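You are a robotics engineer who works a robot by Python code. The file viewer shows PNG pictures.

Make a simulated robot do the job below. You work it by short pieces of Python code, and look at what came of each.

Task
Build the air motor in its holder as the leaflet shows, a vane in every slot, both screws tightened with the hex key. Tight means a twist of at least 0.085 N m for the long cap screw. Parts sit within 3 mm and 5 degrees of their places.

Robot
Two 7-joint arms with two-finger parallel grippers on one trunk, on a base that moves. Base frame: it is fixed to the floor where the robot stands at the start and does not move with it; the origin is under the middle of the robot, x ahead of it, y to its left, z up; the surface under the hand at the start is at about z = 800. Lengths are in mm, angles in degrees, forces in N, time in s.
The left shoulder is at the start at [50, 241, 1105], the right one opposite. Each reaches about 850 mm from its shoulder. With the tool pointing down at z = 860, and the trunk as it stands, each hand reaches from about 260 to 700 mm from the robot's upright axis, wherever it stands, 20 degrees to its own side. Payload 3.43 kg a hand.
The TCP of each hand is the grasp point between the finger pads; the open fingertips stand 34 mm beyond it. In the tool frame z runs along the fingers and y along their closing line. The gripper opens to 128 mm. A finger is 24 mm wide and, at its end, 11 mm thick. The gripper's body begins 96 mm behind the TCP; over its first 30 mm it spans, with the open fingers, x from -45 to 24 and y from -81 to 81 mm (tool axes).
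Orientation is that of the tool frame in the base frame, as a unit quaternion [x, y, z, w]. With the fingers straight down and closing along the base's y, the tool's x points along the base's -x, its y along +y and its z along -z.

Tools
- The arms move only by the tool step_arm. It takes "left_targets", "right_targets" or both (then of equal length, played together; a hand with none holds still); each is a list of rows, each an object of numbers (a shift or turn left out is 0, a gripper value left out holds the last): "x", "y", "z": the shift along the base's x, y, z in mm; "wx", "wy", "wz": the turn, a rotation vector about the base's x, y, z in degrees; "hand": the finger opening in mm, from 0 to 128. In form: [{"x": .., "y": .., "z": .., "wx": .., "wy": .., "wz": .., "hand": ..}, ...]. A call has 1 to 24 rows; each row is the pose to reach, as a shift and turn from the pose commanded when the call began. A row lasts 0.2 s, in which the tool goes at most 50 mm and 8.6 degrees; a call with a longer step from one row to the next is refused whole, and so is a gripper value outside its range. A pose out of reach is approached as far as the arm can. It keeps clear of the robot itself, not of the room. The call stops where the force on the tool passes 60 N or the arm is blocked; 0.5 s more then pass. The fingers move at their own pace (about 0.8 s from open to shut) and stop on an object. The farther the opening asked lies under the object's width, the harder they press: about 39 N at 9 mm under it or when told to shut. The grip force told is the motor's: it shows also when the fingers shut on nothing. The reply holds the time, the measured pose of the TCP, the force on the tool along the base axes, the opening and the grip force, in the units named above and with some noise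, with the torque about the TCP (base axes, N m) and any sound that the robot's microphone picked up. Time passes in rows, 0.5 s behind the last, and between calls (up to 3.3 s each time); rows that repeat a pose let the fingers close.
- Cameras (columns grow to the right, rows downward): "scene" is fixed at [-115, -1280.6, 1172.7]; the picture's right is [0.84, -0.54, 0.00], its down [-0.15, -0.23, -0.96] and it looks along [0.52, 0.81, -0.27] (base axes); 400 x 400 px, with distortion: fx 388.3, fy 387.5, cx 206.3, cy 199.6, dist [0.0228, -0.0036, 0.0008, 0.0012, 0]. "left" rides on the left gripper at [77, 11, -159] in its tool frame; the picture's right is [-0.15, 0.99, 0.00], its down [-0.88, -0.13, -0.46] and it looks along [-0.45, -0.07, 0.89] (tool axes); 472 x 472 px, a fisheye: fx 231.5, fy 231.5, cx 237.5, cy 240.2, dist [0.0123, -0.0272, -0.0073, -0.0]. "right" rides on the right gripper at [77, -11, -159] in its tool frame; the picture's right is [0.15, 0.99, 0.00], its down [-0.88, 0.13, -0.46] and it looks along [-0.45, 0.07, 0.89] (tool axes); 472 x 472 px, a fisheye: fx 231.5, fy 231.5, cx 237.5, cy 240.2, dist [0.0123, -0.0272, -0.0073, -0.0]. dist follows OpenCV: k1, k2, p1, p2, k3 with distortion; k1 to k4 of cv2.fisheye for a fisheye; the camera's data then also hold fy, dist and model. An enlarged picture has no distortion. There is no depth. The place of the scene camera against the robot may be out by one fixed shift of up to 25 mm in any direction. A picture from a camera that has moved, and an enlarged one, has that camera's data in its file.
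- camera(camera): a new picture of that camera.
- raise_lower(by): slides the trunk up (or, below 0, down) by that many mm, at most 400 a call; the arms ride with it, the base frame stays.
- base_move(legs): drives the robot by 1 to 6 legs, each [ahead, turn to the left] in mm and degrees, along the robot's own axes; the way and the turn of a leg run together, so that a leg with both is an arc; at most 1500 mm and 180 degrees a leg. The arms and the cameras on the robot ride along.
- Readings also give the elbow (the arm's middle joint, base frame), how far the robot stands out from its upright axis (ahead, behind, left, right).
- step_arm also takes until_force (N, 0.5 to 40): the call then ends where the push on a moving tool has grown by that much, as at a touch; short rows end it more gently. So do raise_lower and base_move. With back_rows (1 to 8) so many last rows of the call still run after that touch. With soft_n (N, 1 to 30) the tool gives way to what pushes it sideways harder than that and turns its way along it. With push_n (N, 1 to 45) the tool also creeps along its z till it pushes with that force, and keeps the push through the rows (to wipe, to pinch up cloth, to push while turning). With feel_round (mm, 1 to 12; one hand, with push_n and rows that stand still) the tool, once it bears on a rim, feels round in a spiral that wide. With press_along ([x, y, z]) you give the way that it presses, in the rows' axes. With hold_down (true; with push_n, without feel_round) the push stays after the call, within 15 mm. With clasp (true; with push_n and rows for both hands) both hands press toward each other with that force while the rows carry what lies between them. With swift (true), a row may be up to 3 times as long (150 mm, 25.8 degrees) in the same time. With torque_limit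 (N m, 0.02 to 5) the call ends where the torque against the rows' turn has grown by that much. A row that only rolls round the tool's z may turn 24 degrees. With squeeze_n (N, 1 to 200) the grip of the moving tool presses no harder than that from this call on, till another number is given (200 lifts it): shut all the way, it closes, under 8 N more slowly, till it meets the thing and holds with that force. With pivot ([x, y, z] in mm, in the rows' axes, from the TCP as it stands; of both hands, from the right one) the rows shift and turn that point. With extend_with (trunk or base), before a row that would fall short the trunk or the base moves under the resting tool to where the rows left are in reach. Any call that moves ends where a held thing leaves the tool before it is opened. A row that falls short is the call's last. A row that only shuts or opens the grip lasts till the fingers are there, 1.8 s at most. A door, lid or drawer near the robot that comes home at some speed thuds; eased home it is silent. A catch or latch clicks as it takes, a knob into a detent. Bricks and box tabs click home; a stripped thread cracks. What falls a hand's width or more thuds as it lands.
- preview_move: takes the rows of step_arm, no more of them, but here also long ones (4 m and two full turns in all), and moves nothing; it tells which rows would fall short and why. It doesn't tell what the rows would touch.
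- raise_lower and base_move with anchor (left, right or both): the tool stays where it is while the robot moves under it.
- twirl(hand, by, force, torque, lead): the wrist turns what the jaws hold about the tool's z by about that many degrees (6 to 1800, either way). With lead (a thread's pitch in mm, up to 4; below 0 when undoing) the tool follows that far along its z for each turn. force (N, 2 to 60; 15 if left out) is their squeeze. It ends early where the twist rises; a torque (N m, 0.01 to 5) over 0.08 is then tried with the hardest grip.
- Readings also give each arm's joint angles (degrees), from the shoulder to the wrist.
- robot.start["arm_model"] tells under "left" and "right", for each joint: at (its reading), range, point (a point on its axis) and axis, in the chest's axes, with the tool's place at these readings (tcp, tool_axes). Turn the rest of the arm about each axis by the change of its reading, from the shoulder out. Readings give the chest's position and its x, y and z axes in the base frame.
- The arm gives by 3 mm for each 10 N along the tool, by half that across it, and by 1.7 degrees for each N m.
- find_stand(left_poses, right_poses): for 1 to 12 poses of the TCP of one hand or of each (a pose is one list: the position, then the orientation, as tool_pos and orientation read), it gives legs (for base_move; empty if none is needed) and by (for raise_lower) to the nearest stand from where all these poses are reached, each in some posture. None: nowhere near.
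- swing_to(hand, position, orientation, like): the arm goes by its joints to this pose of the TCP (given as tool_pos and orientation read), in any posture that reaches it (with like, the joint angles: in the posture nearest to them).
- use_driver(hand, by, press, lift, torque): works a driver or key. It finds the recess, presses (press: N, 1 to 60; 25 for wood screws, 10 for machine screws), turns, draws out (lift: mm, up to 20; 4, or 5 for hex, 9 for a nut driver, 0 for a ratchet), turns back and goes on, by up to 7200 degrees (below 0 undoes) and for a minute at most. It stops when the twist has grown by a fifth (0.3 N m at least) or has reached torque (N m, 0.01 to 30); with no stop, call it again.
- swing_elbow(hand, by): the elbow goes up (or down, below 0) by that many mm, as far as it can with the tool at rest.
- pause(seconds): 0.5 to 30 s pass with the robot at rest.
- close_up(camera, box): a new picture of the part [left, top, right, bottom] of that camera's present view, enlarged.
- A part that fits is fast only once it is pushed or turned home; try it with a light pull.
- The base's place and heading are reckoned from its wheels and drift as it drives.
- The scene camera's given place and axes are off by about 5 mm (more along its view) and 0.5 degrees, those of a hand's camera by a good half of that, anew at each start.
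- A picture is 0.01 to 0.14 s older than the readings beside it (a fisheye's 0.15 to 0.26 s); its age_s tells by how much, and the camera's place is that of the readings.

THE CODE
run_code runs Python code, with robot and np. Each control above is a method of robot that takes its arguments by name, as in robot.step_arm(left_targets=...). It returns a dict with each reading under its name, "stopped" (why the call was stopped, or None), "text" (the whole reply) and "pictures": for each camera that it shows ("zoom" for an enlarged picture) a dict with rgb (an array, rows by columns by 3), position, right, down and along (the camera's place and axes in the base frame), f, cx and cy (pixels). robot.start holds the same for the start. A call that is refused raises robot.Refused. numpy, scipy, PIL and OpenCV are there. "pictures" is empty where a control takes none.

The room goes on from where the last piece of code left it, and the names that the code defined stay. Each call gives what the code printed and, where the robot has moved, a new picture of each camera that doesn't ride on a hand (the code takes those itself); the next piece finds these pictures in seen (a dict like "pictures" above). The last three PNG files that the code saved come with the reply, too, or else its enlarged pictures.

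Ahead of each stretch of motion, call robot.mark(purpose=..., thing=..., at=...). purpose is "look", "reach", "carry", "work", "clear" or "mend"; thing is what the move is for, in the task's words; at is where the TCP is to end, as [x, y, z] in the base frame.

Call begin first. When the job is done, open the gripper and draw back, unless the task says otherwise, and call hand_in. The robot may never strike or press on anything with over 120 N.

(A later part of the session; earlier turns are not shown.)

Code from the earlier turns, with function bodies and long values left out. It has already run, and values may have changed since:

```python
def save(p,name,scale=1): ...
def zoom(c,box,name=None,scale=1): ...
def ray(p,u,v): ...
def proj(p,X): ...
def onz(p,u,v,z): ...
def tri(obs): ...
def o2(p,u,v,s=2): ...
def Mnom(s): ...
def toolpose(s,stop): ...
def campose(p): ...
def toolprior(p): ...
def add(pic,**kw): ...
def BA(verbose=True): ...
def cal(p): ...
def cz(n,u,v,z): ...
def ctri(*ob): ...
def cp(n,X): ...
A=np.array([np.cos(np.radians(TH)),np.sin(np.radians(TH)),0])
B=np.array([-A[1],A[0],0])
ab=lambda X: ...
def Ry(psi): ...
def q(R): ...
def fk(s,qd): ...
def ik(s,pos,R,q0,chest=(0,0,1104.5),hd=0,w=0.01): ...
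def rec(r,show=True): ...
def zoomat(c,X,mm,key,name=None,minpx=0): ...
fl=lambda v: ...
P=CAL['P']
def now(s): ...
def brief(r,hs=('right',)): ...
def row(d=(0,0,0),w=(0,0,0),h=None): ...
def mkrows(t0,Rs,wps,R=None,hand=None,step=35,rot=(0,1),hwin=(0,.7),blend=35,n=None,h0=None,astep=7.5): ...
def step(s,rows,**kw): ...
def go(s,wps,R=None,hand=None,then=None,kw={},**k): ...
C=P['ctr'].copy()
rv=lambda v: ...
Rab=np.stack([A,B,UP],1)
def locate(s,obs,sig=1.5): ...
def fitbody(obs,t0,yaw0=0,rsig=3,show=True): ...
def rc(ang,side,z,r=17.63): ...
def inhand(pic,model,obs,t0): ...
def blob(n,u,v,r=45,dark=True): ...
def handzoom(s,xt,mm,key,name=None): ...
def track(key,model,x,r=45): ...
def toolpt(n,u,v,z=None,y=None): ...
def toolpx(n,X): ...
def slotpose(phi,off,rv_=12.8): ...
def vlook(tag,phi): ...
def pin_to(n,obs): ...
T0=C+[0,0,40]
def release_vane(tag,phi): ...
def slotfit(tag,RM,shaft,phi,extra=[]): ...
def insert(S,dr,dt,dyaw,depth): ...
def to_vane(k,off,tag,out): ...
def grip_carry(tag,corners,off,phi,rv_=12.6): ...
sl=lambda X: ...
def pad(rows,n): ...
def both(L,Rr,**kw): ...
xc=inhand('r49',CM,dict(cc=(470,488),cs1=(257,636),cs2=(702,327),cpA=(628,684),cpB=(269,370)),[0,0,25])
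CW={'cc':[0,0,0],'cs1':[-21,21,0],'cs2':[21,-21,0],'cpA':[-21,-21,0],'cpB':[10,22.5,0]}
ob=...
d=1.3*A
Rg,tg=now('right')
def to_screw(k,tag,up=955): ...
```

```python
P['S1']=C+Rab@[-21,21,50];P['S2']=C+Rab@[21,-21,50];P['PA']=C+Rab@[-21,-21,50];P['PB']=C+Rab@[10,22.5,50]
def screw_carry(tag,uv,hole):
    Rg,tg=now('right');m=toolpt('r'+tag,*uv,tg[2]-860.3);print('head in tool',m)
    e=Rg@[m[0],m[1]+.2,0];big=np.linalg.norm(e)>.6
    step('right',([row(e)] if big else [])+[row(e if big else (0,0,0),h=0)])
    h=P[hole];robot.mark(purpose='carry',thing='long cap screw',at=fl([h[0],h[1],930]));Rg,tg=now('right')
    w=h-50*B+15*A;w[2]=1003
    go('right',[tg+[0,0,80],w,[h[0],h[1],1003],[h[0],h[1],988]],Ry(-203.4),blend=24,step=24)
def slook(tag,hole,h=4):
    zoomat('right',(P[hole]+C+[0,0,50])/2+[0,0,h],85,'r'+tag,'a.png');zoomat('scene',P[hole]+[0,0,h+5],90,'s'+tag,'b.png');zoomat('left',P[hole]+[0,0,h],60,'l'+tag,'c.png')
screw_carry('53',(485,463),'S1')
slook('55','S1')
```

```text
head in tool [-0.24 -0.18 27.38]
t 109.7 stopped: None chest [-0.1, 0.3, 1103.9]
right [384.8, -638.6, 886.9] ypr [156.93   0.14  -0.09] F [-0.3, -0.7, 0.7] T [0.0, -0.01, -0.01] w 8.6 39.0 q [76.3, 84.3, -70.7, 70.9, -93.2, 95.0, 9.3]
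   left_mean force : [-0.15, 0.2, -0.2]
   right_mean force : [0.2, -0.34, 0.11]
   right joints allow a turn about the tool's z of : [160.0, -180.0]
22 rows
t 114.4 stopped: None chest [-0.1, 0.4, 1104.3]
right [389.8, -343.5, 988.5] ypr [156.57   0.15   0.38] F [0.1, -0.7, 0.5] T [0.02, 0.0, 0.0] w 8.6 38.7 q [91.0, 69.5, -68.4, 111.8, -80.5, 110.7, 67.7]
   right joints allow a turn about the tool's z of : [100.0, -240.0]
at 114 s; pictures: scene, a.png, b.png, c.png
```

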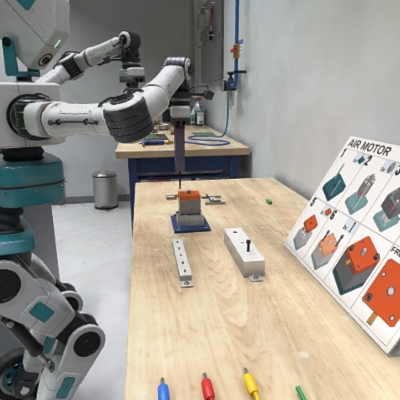

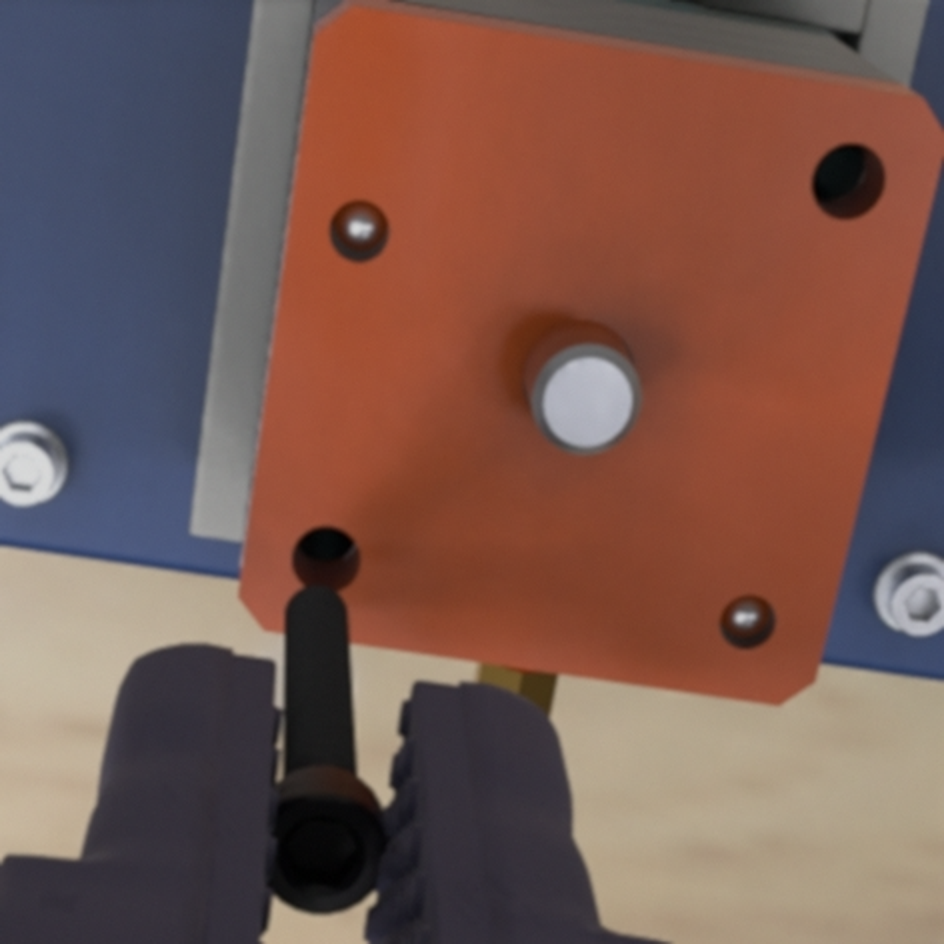

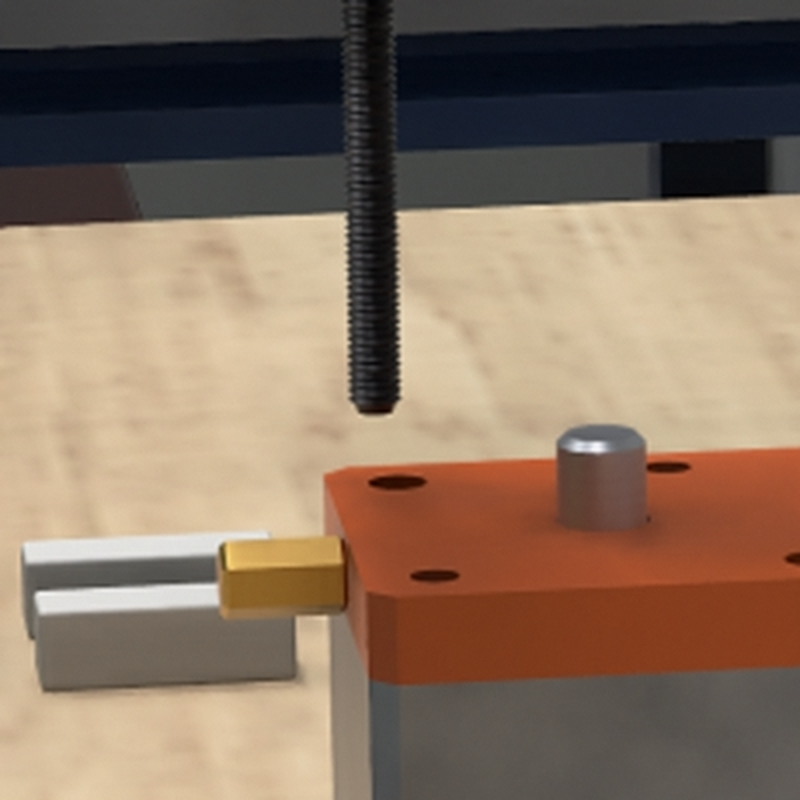

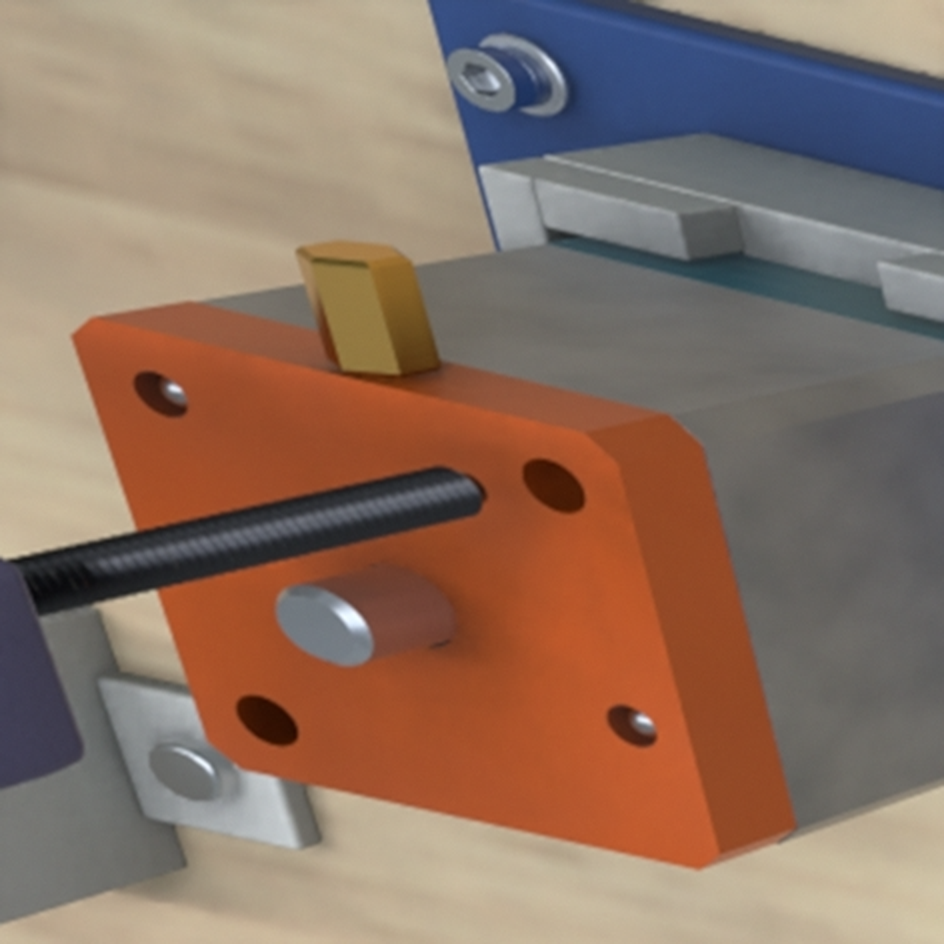

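```python
locate('right',[('r55','S1',326,559),('r55','S2',848,181),('r55','PA',747,621),('r55','PB',359,231)])
pin_to('r55',[('S1',(326,559))]);pin_to('s55',[('S1',(397,482))]);pin_to('l55',[('S1',(554,485))])
X,e=ctri(('r55',316,614),('s55',375,402),('l55',461,492));print(ab(X-P['S1']),e)
X2,e=ctri(('r55',316,614),('s55',375,402));print(ab(X2-P['S1']),e)
Rg,tg=now('right');print('tip in tool',Rg.T@(X-tg),'head',toolpt('r55',324,857,27.2),ab(tg-P['S1']))
d=(P['S1']-X)*[1,1,0]*.9
r=step('right',[row(d*.9+[0,0,-2]),row(d+[0,0,-4.5]),row(d+[0,0,-6.3])])
slook('56','S1')
```

```text
locate right [-1.35 -0.76  0.31 -0.03  0.06  0.01] res [ 0.51  0.59 -0.48 -0.16  0.74  0.21  0.21  0.35] tcp [ 388.44 -344.44  988.86]
r55 shift [-0.51 -0.59] rest [0. 0.]
s55 shift [1.4  0.13] rest [0. 0.]
l55 shift [8.33 1.75] rest [0. 0.]
[-2.2   0.37  9.83] [0.4083663878226822, 0.41876327480654196, 0.5055900795558549]
[-2.46  0.48  9.45] [0.24255746656061578, 0.24255746656078467]
tip in tool [-0.08 -0.66 87.34] head [-0.7   0.11 27.2 ] [-1.66 -0.5  97.17]
t 115.6 stopped: None chest [-0.1, 0.3, 1104.3]
right [391.8, -344.8, 979.0] ypr [156.68   0.16   0.38] F [0.2, -0.4, -0.1] T [-0.01, 0.01, 0.01] w 8.6 39.6 q [90.0, 69.9, -68.7, 111.9, -81.3, 109.6, 67.0]
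   right joints allow a turn about the tool's z of : [100.0, -240.0]
at 116 s; pictures: scene, a.png, b.png, c.png
```

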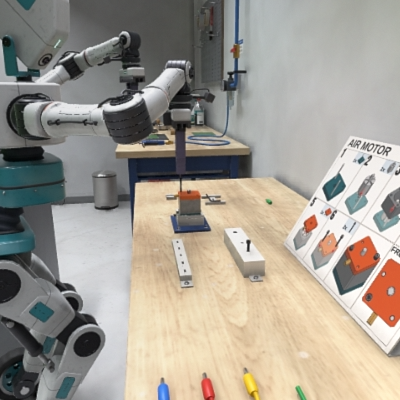

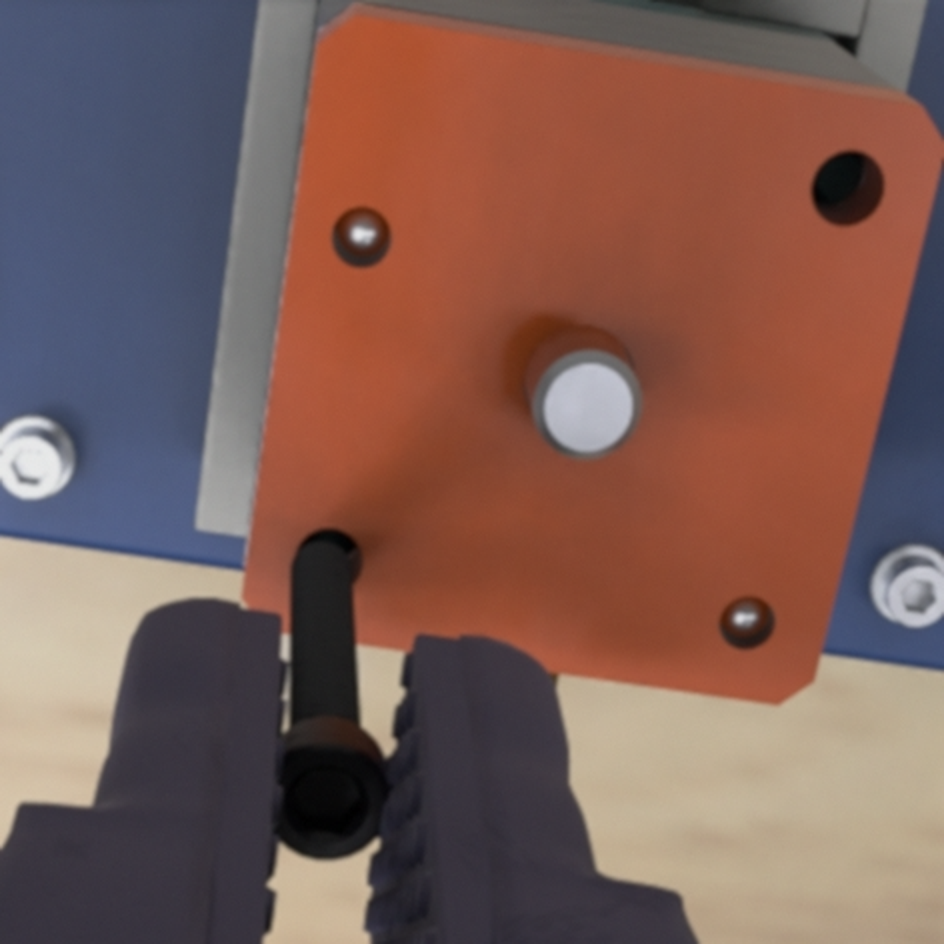

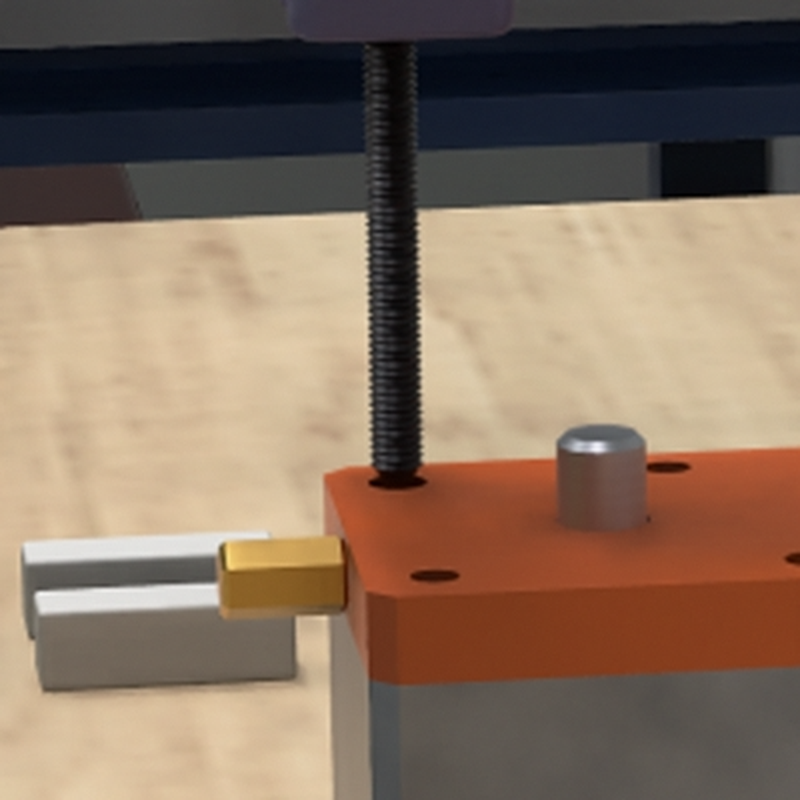

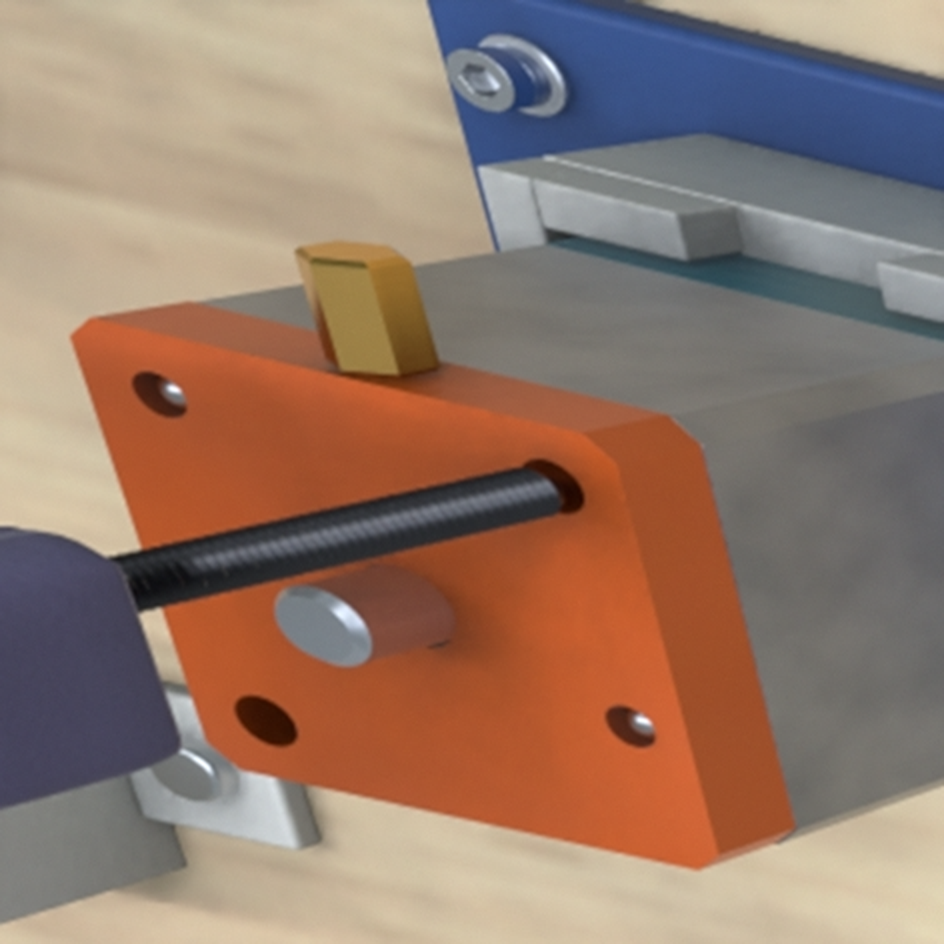

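```python
zs=(1.5,3.5,6,10,14,19,24,29,34,39,44,47,49,50.5,52,53,54,55)
r=step('right',[row(B*(-.35+.6*z/55)+[0,0,-z]) for z in zs],until_force=4)
slook('57','S1')
```

```text
t 119.8 stopped: stopped in row 18 (right hand): the force on the tool changed by as much as was asked; the commanded pose now lies on the row's line, as far along as the tool got chest [-0.1, 0.3, 1104.3]
right [391.5, -345.1, 929.9] ypr [156.57   0.15   0.38] F [-0.1, -0.5, 0.6] T [-0.03, 0.03, 0.04] w 8.6 38.9 q [83.8, 72.0, -71.2, 114.6, -85.9, 102.5, 66.3]
   right joints allow a turn about the tool's z of : [100.0, -230.0]
   stopped in row 18 (right hand) : the force on the tool changed by as much as was asked; the commanded pose now lies on the row's line, as far along as the tool got
at 120 s; pictures: scene, a.png, b.png, c.png
```

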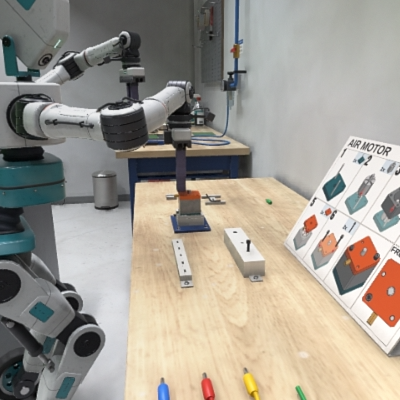

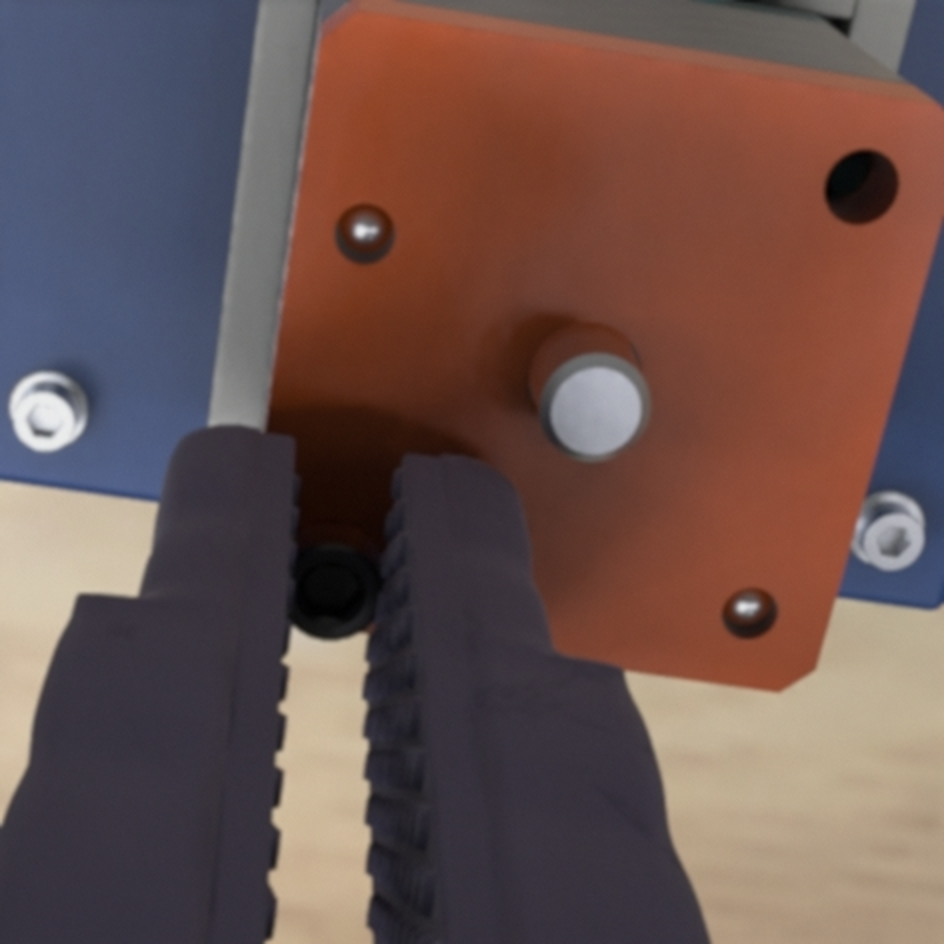

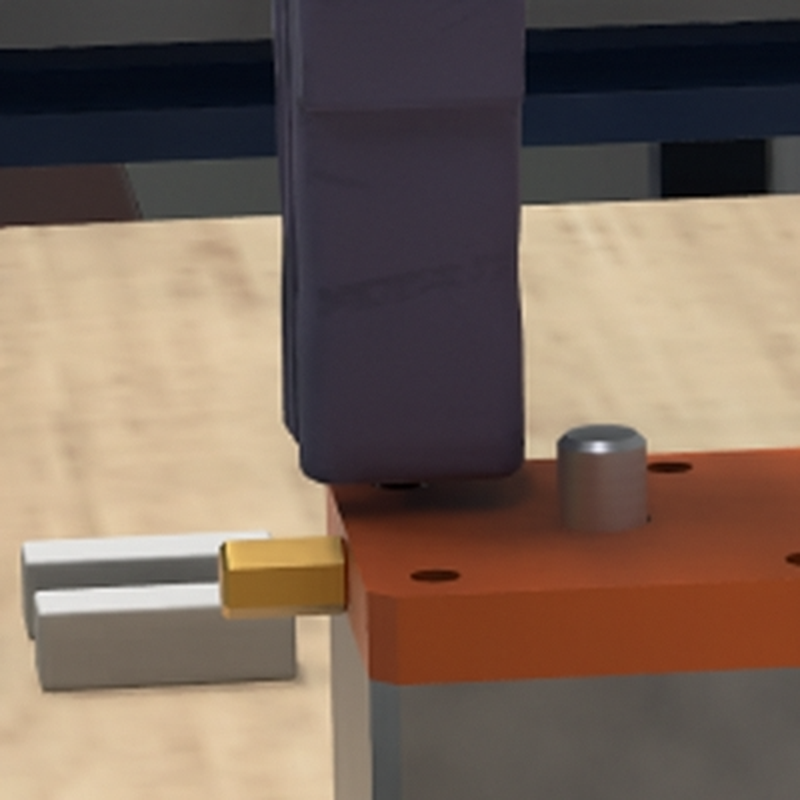

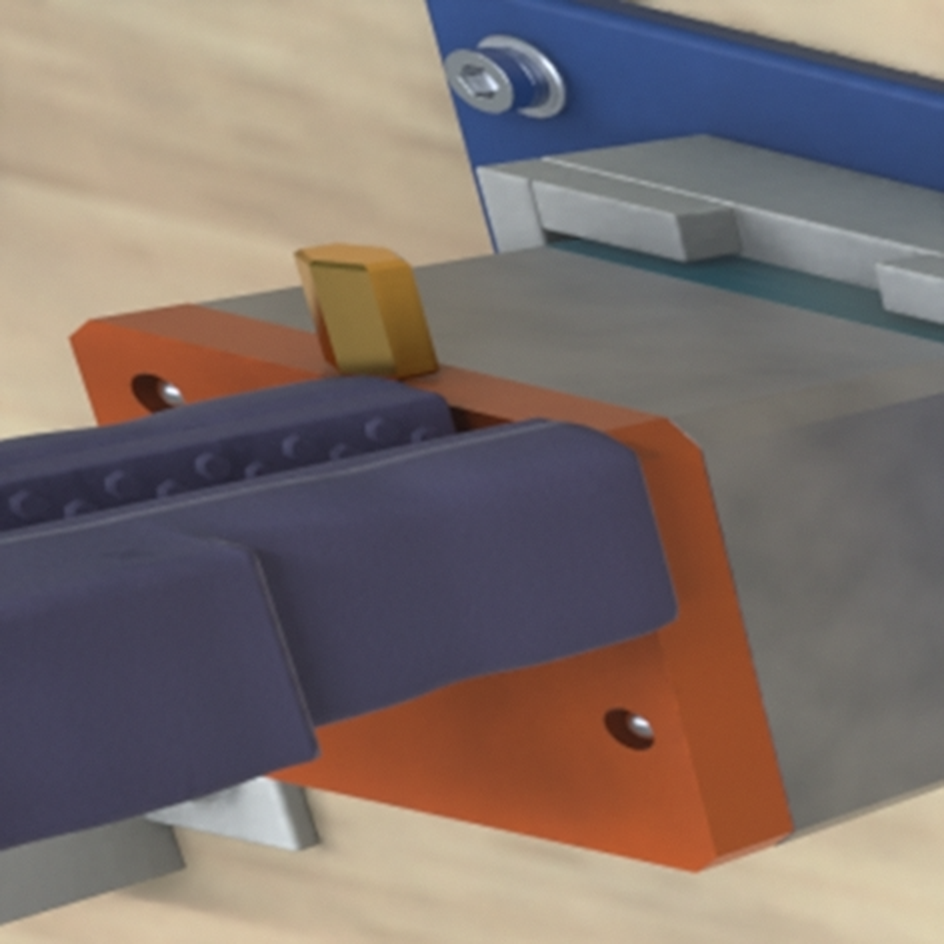

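```python
Rg,tg=now('right');robot.mark(purpose='clear',thing='long cap screw',at=fl(tg))
step('right',[row(h=16)])
to_screw('scr2','59',968)
```

```text
t 120.9 stopped: None chest [-0.1, 0.3, 1104.3]
right [391.5, -345.1, 929.9] ypr [156.57   0.15   0.38] F [-0.4, 0.7, 0.0] T [0.02, -0.01, 0.03] w 15.8 0.0 q [83.8, 72.0, -71.2, 114.6, -85.9, 102.5, 66.3]
   left_mean force : [-0.08, 0.01, -0.17]
   right_mean force : [0.01, -0.16, 0.0]
   right joints allow a turn about the tool's z of : [100.0, -230.0]
17 rows
t 124.6 stopped: None chest [-0.1, 0.3, 1104.3]
right [364.5, -683.6, 885.3] ypr [156.57  -0.25   0.07] F [0.5, -1.2, -0.2] T [0.03, -0.01, 0.02] w 24.0 0.0 q [74.2, 85.2, -68.3, 62.5, -93.7, 94.5, 0.4]
   right joints allow a turn about the tool's z of : [170.0, -170.0]
at 125 s; pictures: scene, a.png, b.png, c.png
```

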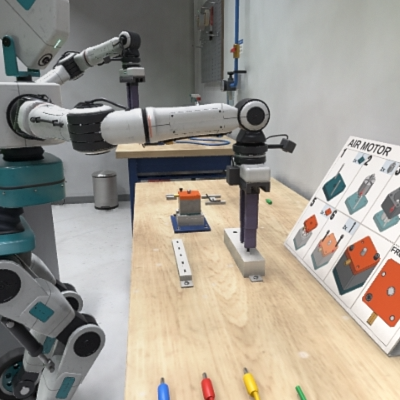

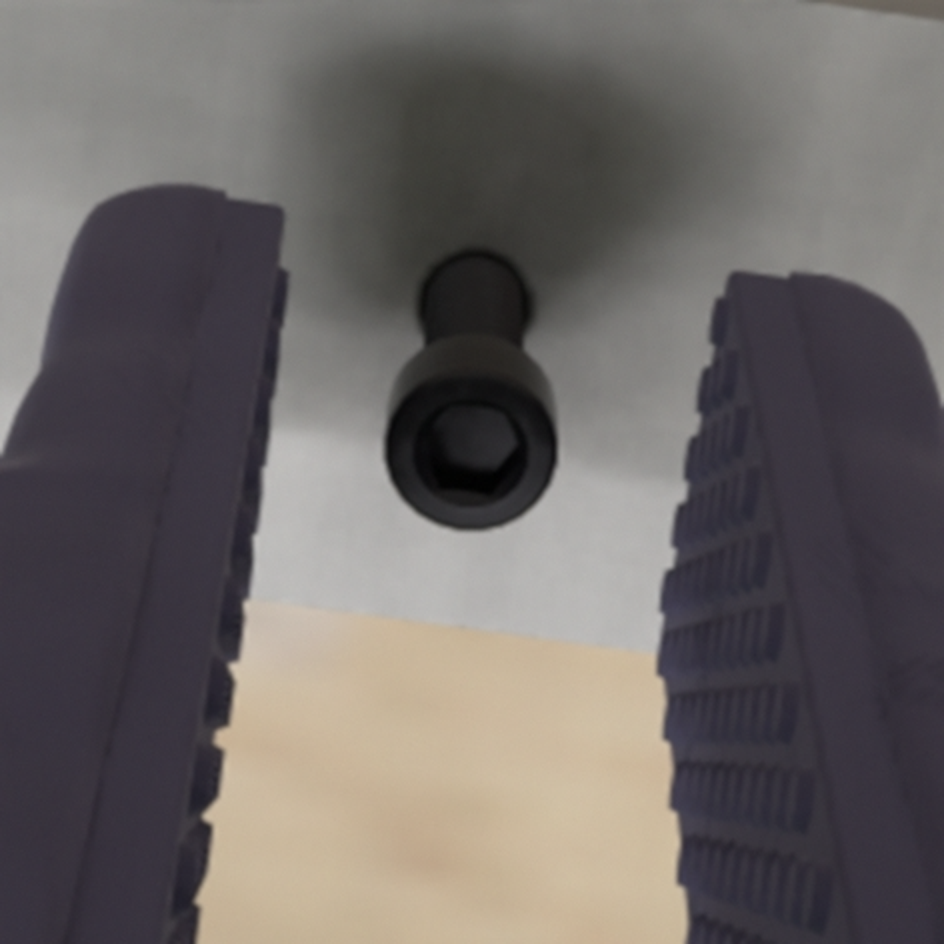

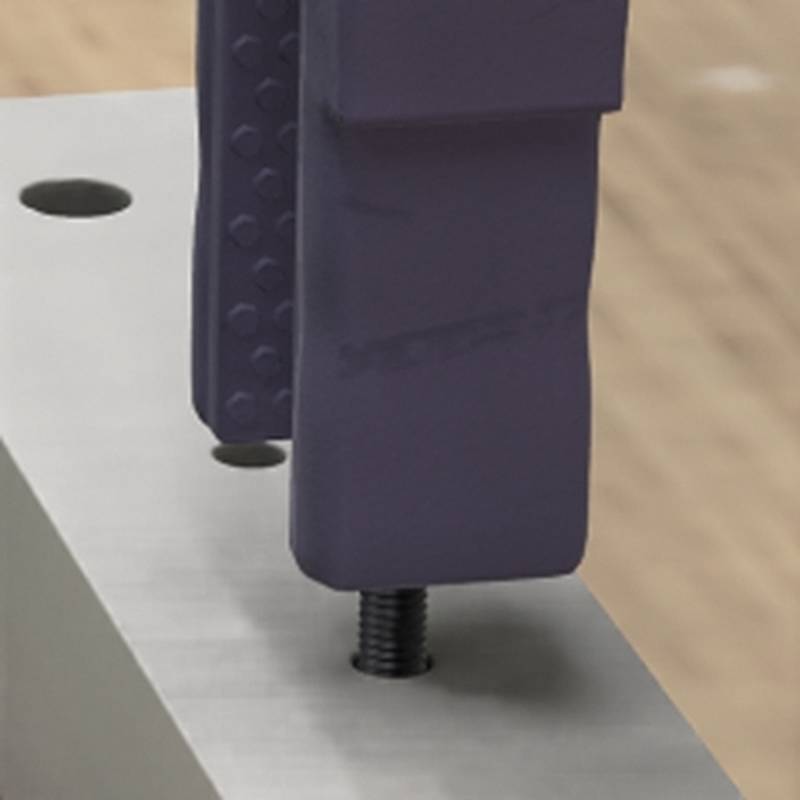

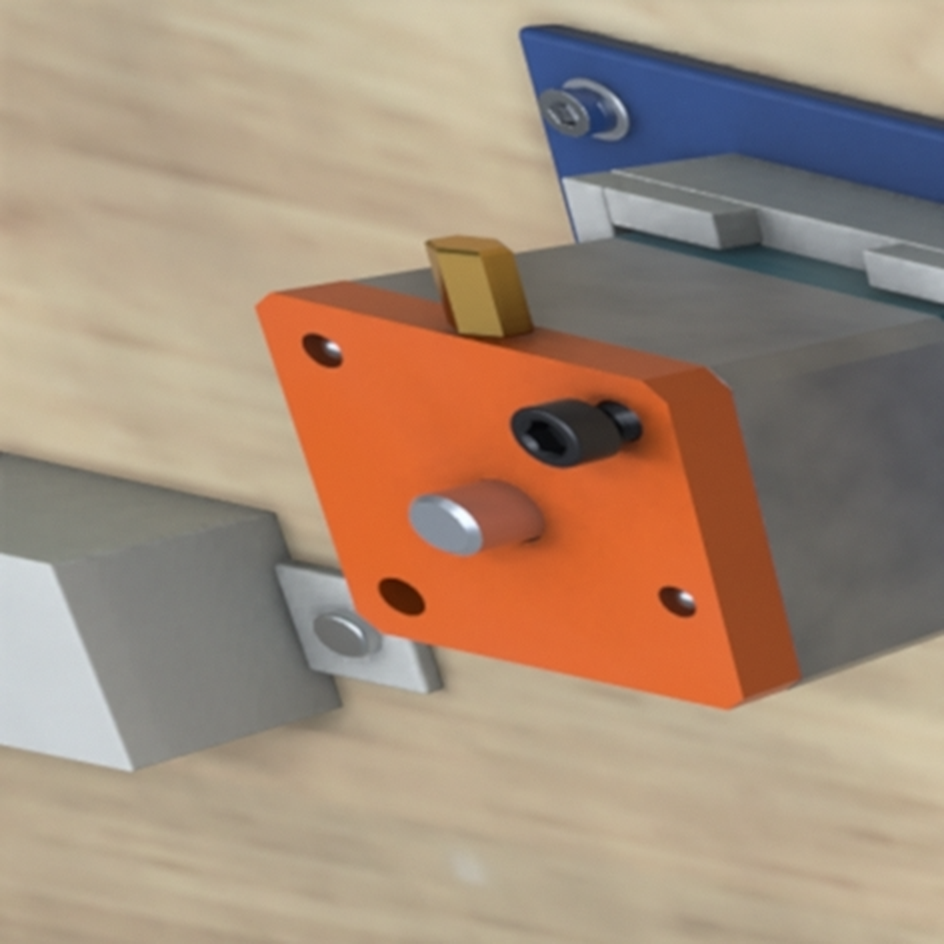

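```python
Rg,tg=now('right');m=toolpt('r59',471,453,tg[2]-860.3);print('head in tool',m)
e=Rg@[m[0],m[1]+.2,0]*.7+[0,0,1]
step('right',[row(e),row(e,h=0)])
h=P['S2']+1.2*A;robot.mark(purpose='carry',thing='long cap screw',at=fl([h[0],h[1],930]));Rg,tg=now('right')
w=h-50*B+12*A;w[2]=1002
go('right',[tg+[0,0,80],w,[h[0],h[1],1002],[h[0],h[1],987]],Ry(-203.4),blend=24,step=26)
slook('61','S2')
```

```text
head in tool [ 1.84 -0.82 25.64]
t 125.7 stopped: None chest [-0.1, 0.3, 1104.3]
right [364.6, -683.5, 887.8] ypr [156.46  -0.18  -0.27] F [-0.1, 0.6, -0.4] T [0.0, 0.0, 0.0] w 8.8 38.7 q [74.4, 84.8, -68.1, 62.3, -94.3, 94.7, 0.5]
   right joints allow a turn about the tool's z of : [170.0, -170.0]
20 rows
t 129.9 stopped: None chest [-0.5, -0.3, 1104.4]
right [413.6, -401.9, 987.7] ypr [156.46  -0.18  -0.27] F [-0.4, 0.1, -0.5] T [0.01, -0.03, -0.01] w 8.8 39.1 q [87.3, 71.3, -64.5, 102.3, -86.0, 112.5, 55.0]
   right joints allow a turn about the tool's z of : [110.0, -220.0]
at 130 s; pictures: scene, a.png, b.png, c.png
```

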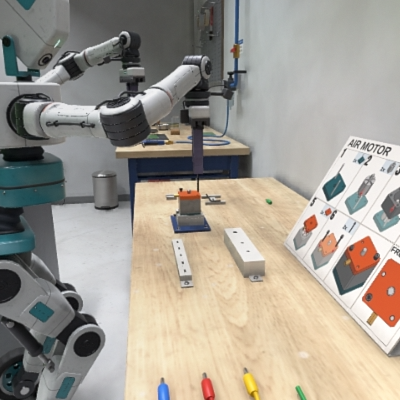

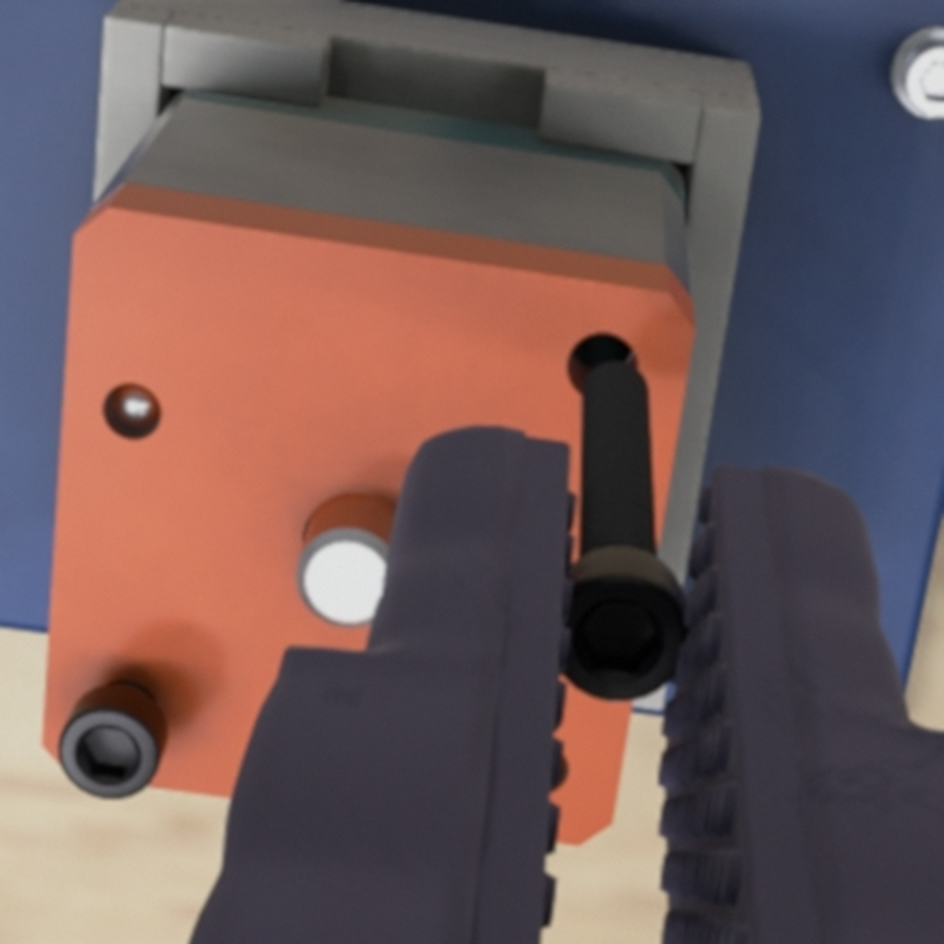

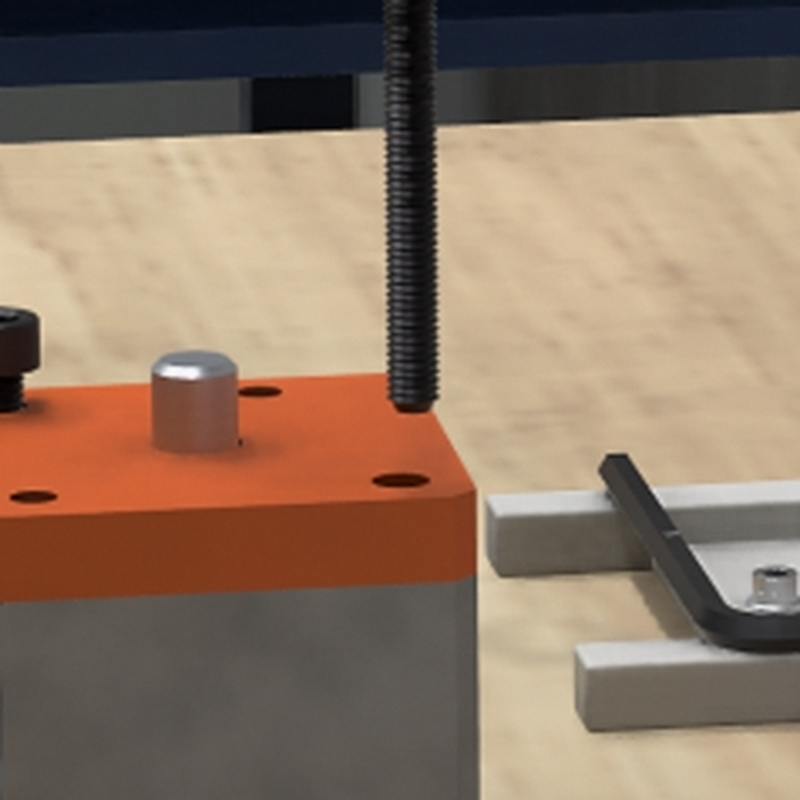

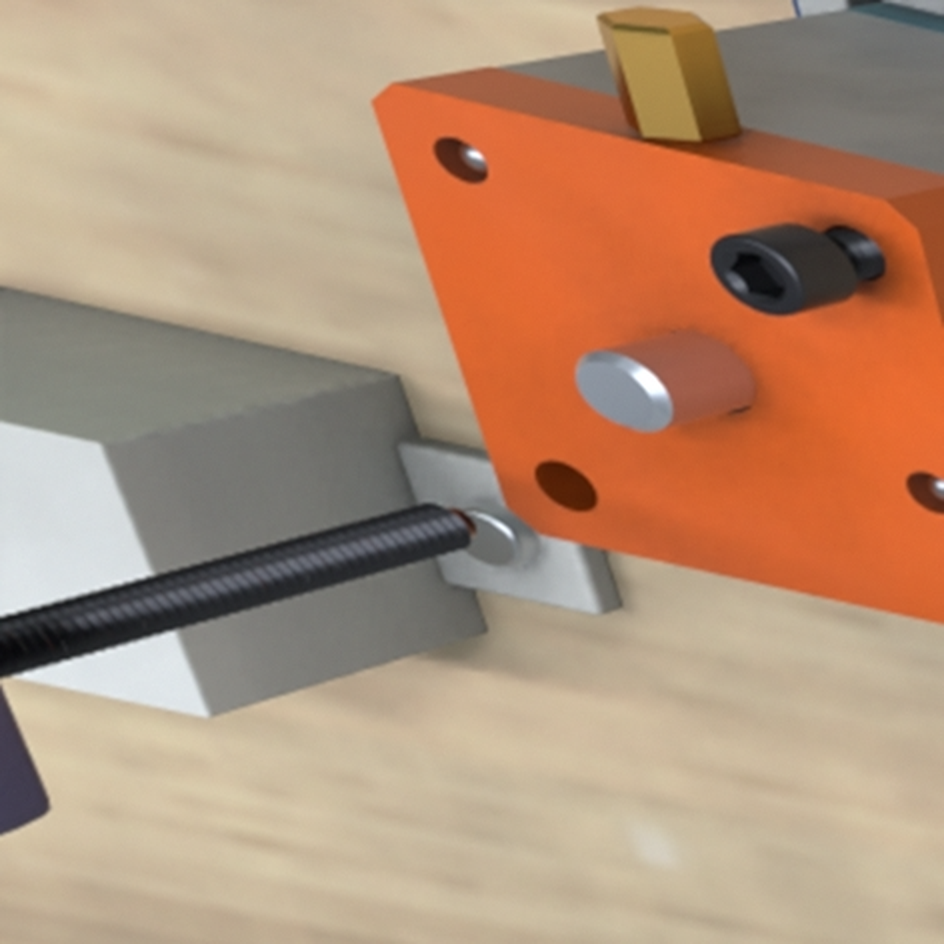

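```python
locate('right',[('r61','S2',603,367),('r61','PB',132,411),('r61','shaft',350,582)])
pin_to('r61',[('S2',(603,367))]);pin_to('s61',[('S2',(401,480))]);pin_to('l61',[('S2',(566,486))])
X,e=ctri(('r61',615,392),('s61',414,400),('l61',444,527));print(ab(X-P['S2']),e)
Rg,tg=now('right');print('tip in tool',Rg.T@(X-tg),'head',toolpt('r61',623,641,27.2),ab(tg-P['S2']))
d=(P['S2']-X)*[1,1,0]*.9
r=step('right',[row(d*.9+[0,0,-2]),row(d+[0,0,-4.2]),row(d+[0,0,-5.8])])
slook('62','S2')
```

```text
locate right [-1.53 -0.02  0.6   0.01  0.06  0.05] res [ 1.15 -1.14 -0.11  2.09 -0.68  0.4 ] tcp [ 411.95 -401.2   988.75]
r61 shift [-1.15  1.14] rest [0. 0.]
s61 shift [1.82 1.04] rest [0. 0.]
l61 shift [4.28 2.91] rest [0. 0.]
[ 1.46 -1.59 10.75] [0.7564700975407491, 0.9698119901281398, 1.0577011859910865]
tip in tool [ 0.76  0.08 86.31] head [ 0.02  0.31 27.2 ] [ 0.45 -1.26 97.06]
t 130.8 stopped: None chest [-0.5, -0.2, 1104.4]
right [411.4, -399.6, 982.9] ypr [156.46  -0.18  -0.27] F [0.3, -0.6, -0.2] T [-0.01, -0.01, 0.0] w 8.8 39.2 q [86.5, 71.6, -64.8, 103.1, -86.2, 111.5, 55.4]
   right joints allow a turn about the tool's z of : [110.0, -220.0]
at 131 s; pictures: scene, a.png, b.png, c.png
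```

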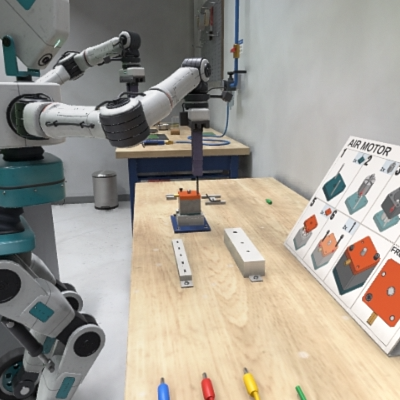

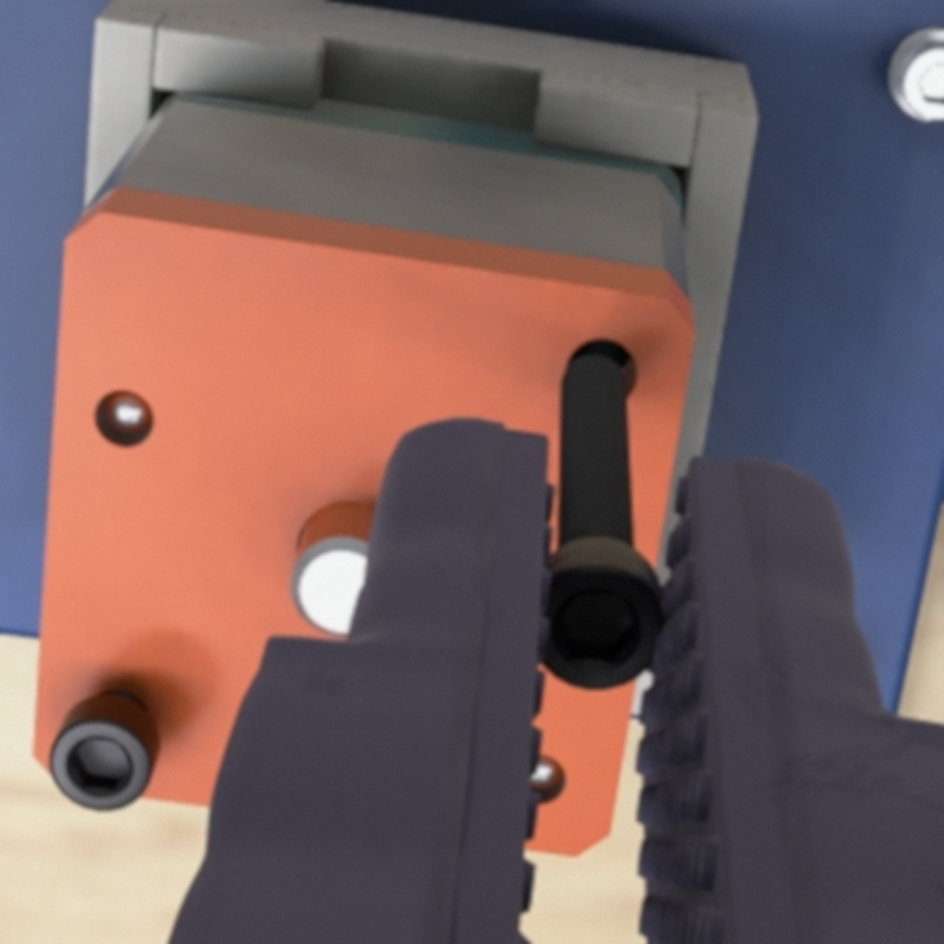

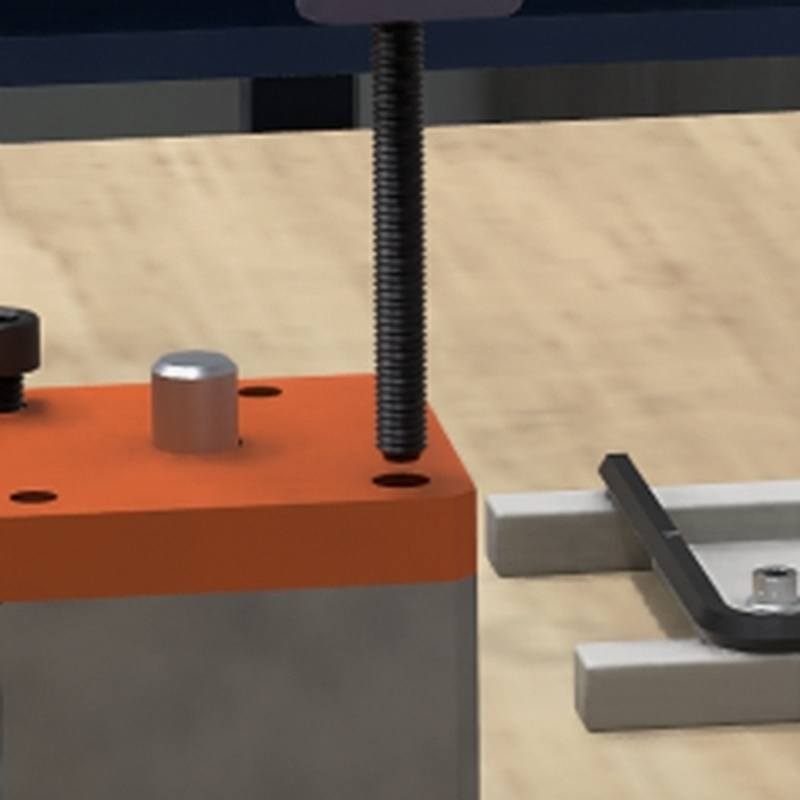

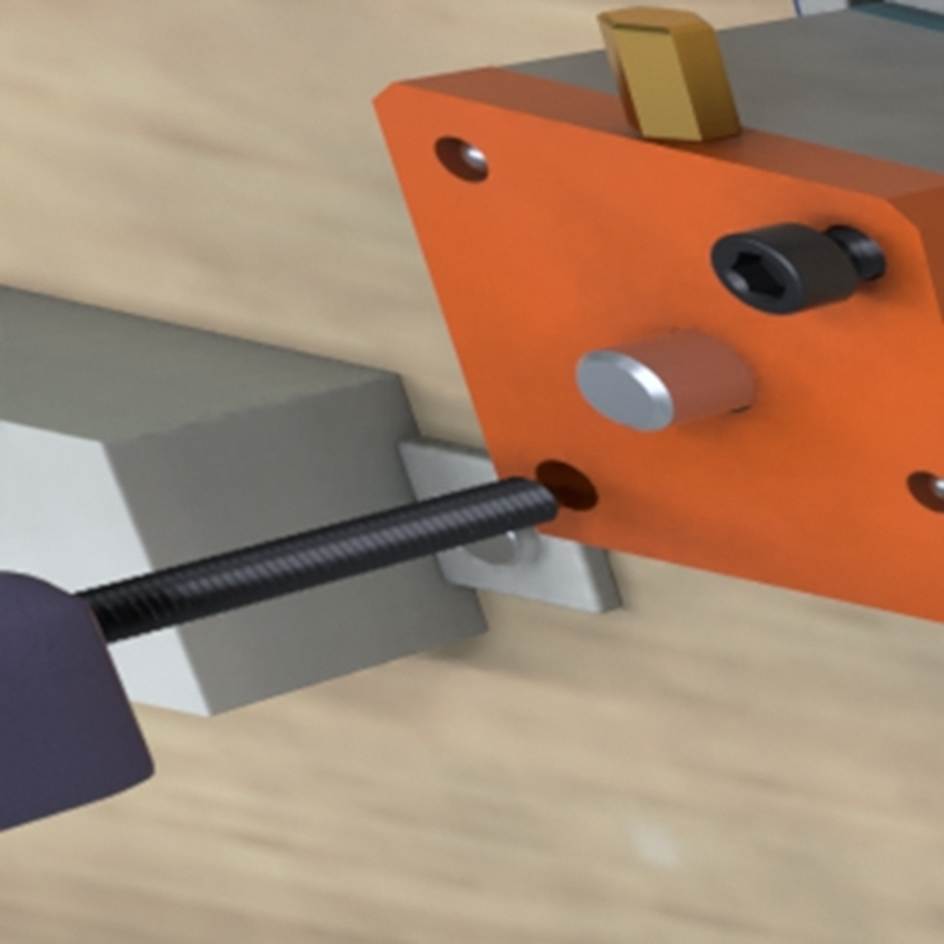

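```python
zs=(1.5,3.5,5.5,8,12,16,21,26,31,36,41,46,49,51,52.5,54,55,56,57,58)
r=step('right',[row(-.45*B+A*(.5*z/55)+[0,0,-z]) for z in zs],until_force=4)
slook('63','S2')
```

```text
t 134.8 stopped: stopped in row 17 (right hand): the force on the tool changed by as much as was asked; the commanded pose now lies on the row's line, as far along as the tool got chest [-0.5, -0.2, 1104.4]
right [412.2, -400.4, 929.5] ypr [156.46  -0.18  -0.27] F [1.3, -0.2, 0.1] T [0.02, 0.01, -0.02] w 8.8 39.2 q [80.0, 74.0, -67.0, 105.8, -89.2, 103.6, 54.8]
   right joints allow a turn about the tool's z of : [110.0, -220.0]
   stopped in row 17 (right hand) : the force on the tool changed by as much as was asked; the commanded pose now lies on the row's line, as far along as the tool got
at 135 s; pictures: scene, a.png, b.png, c.png
```

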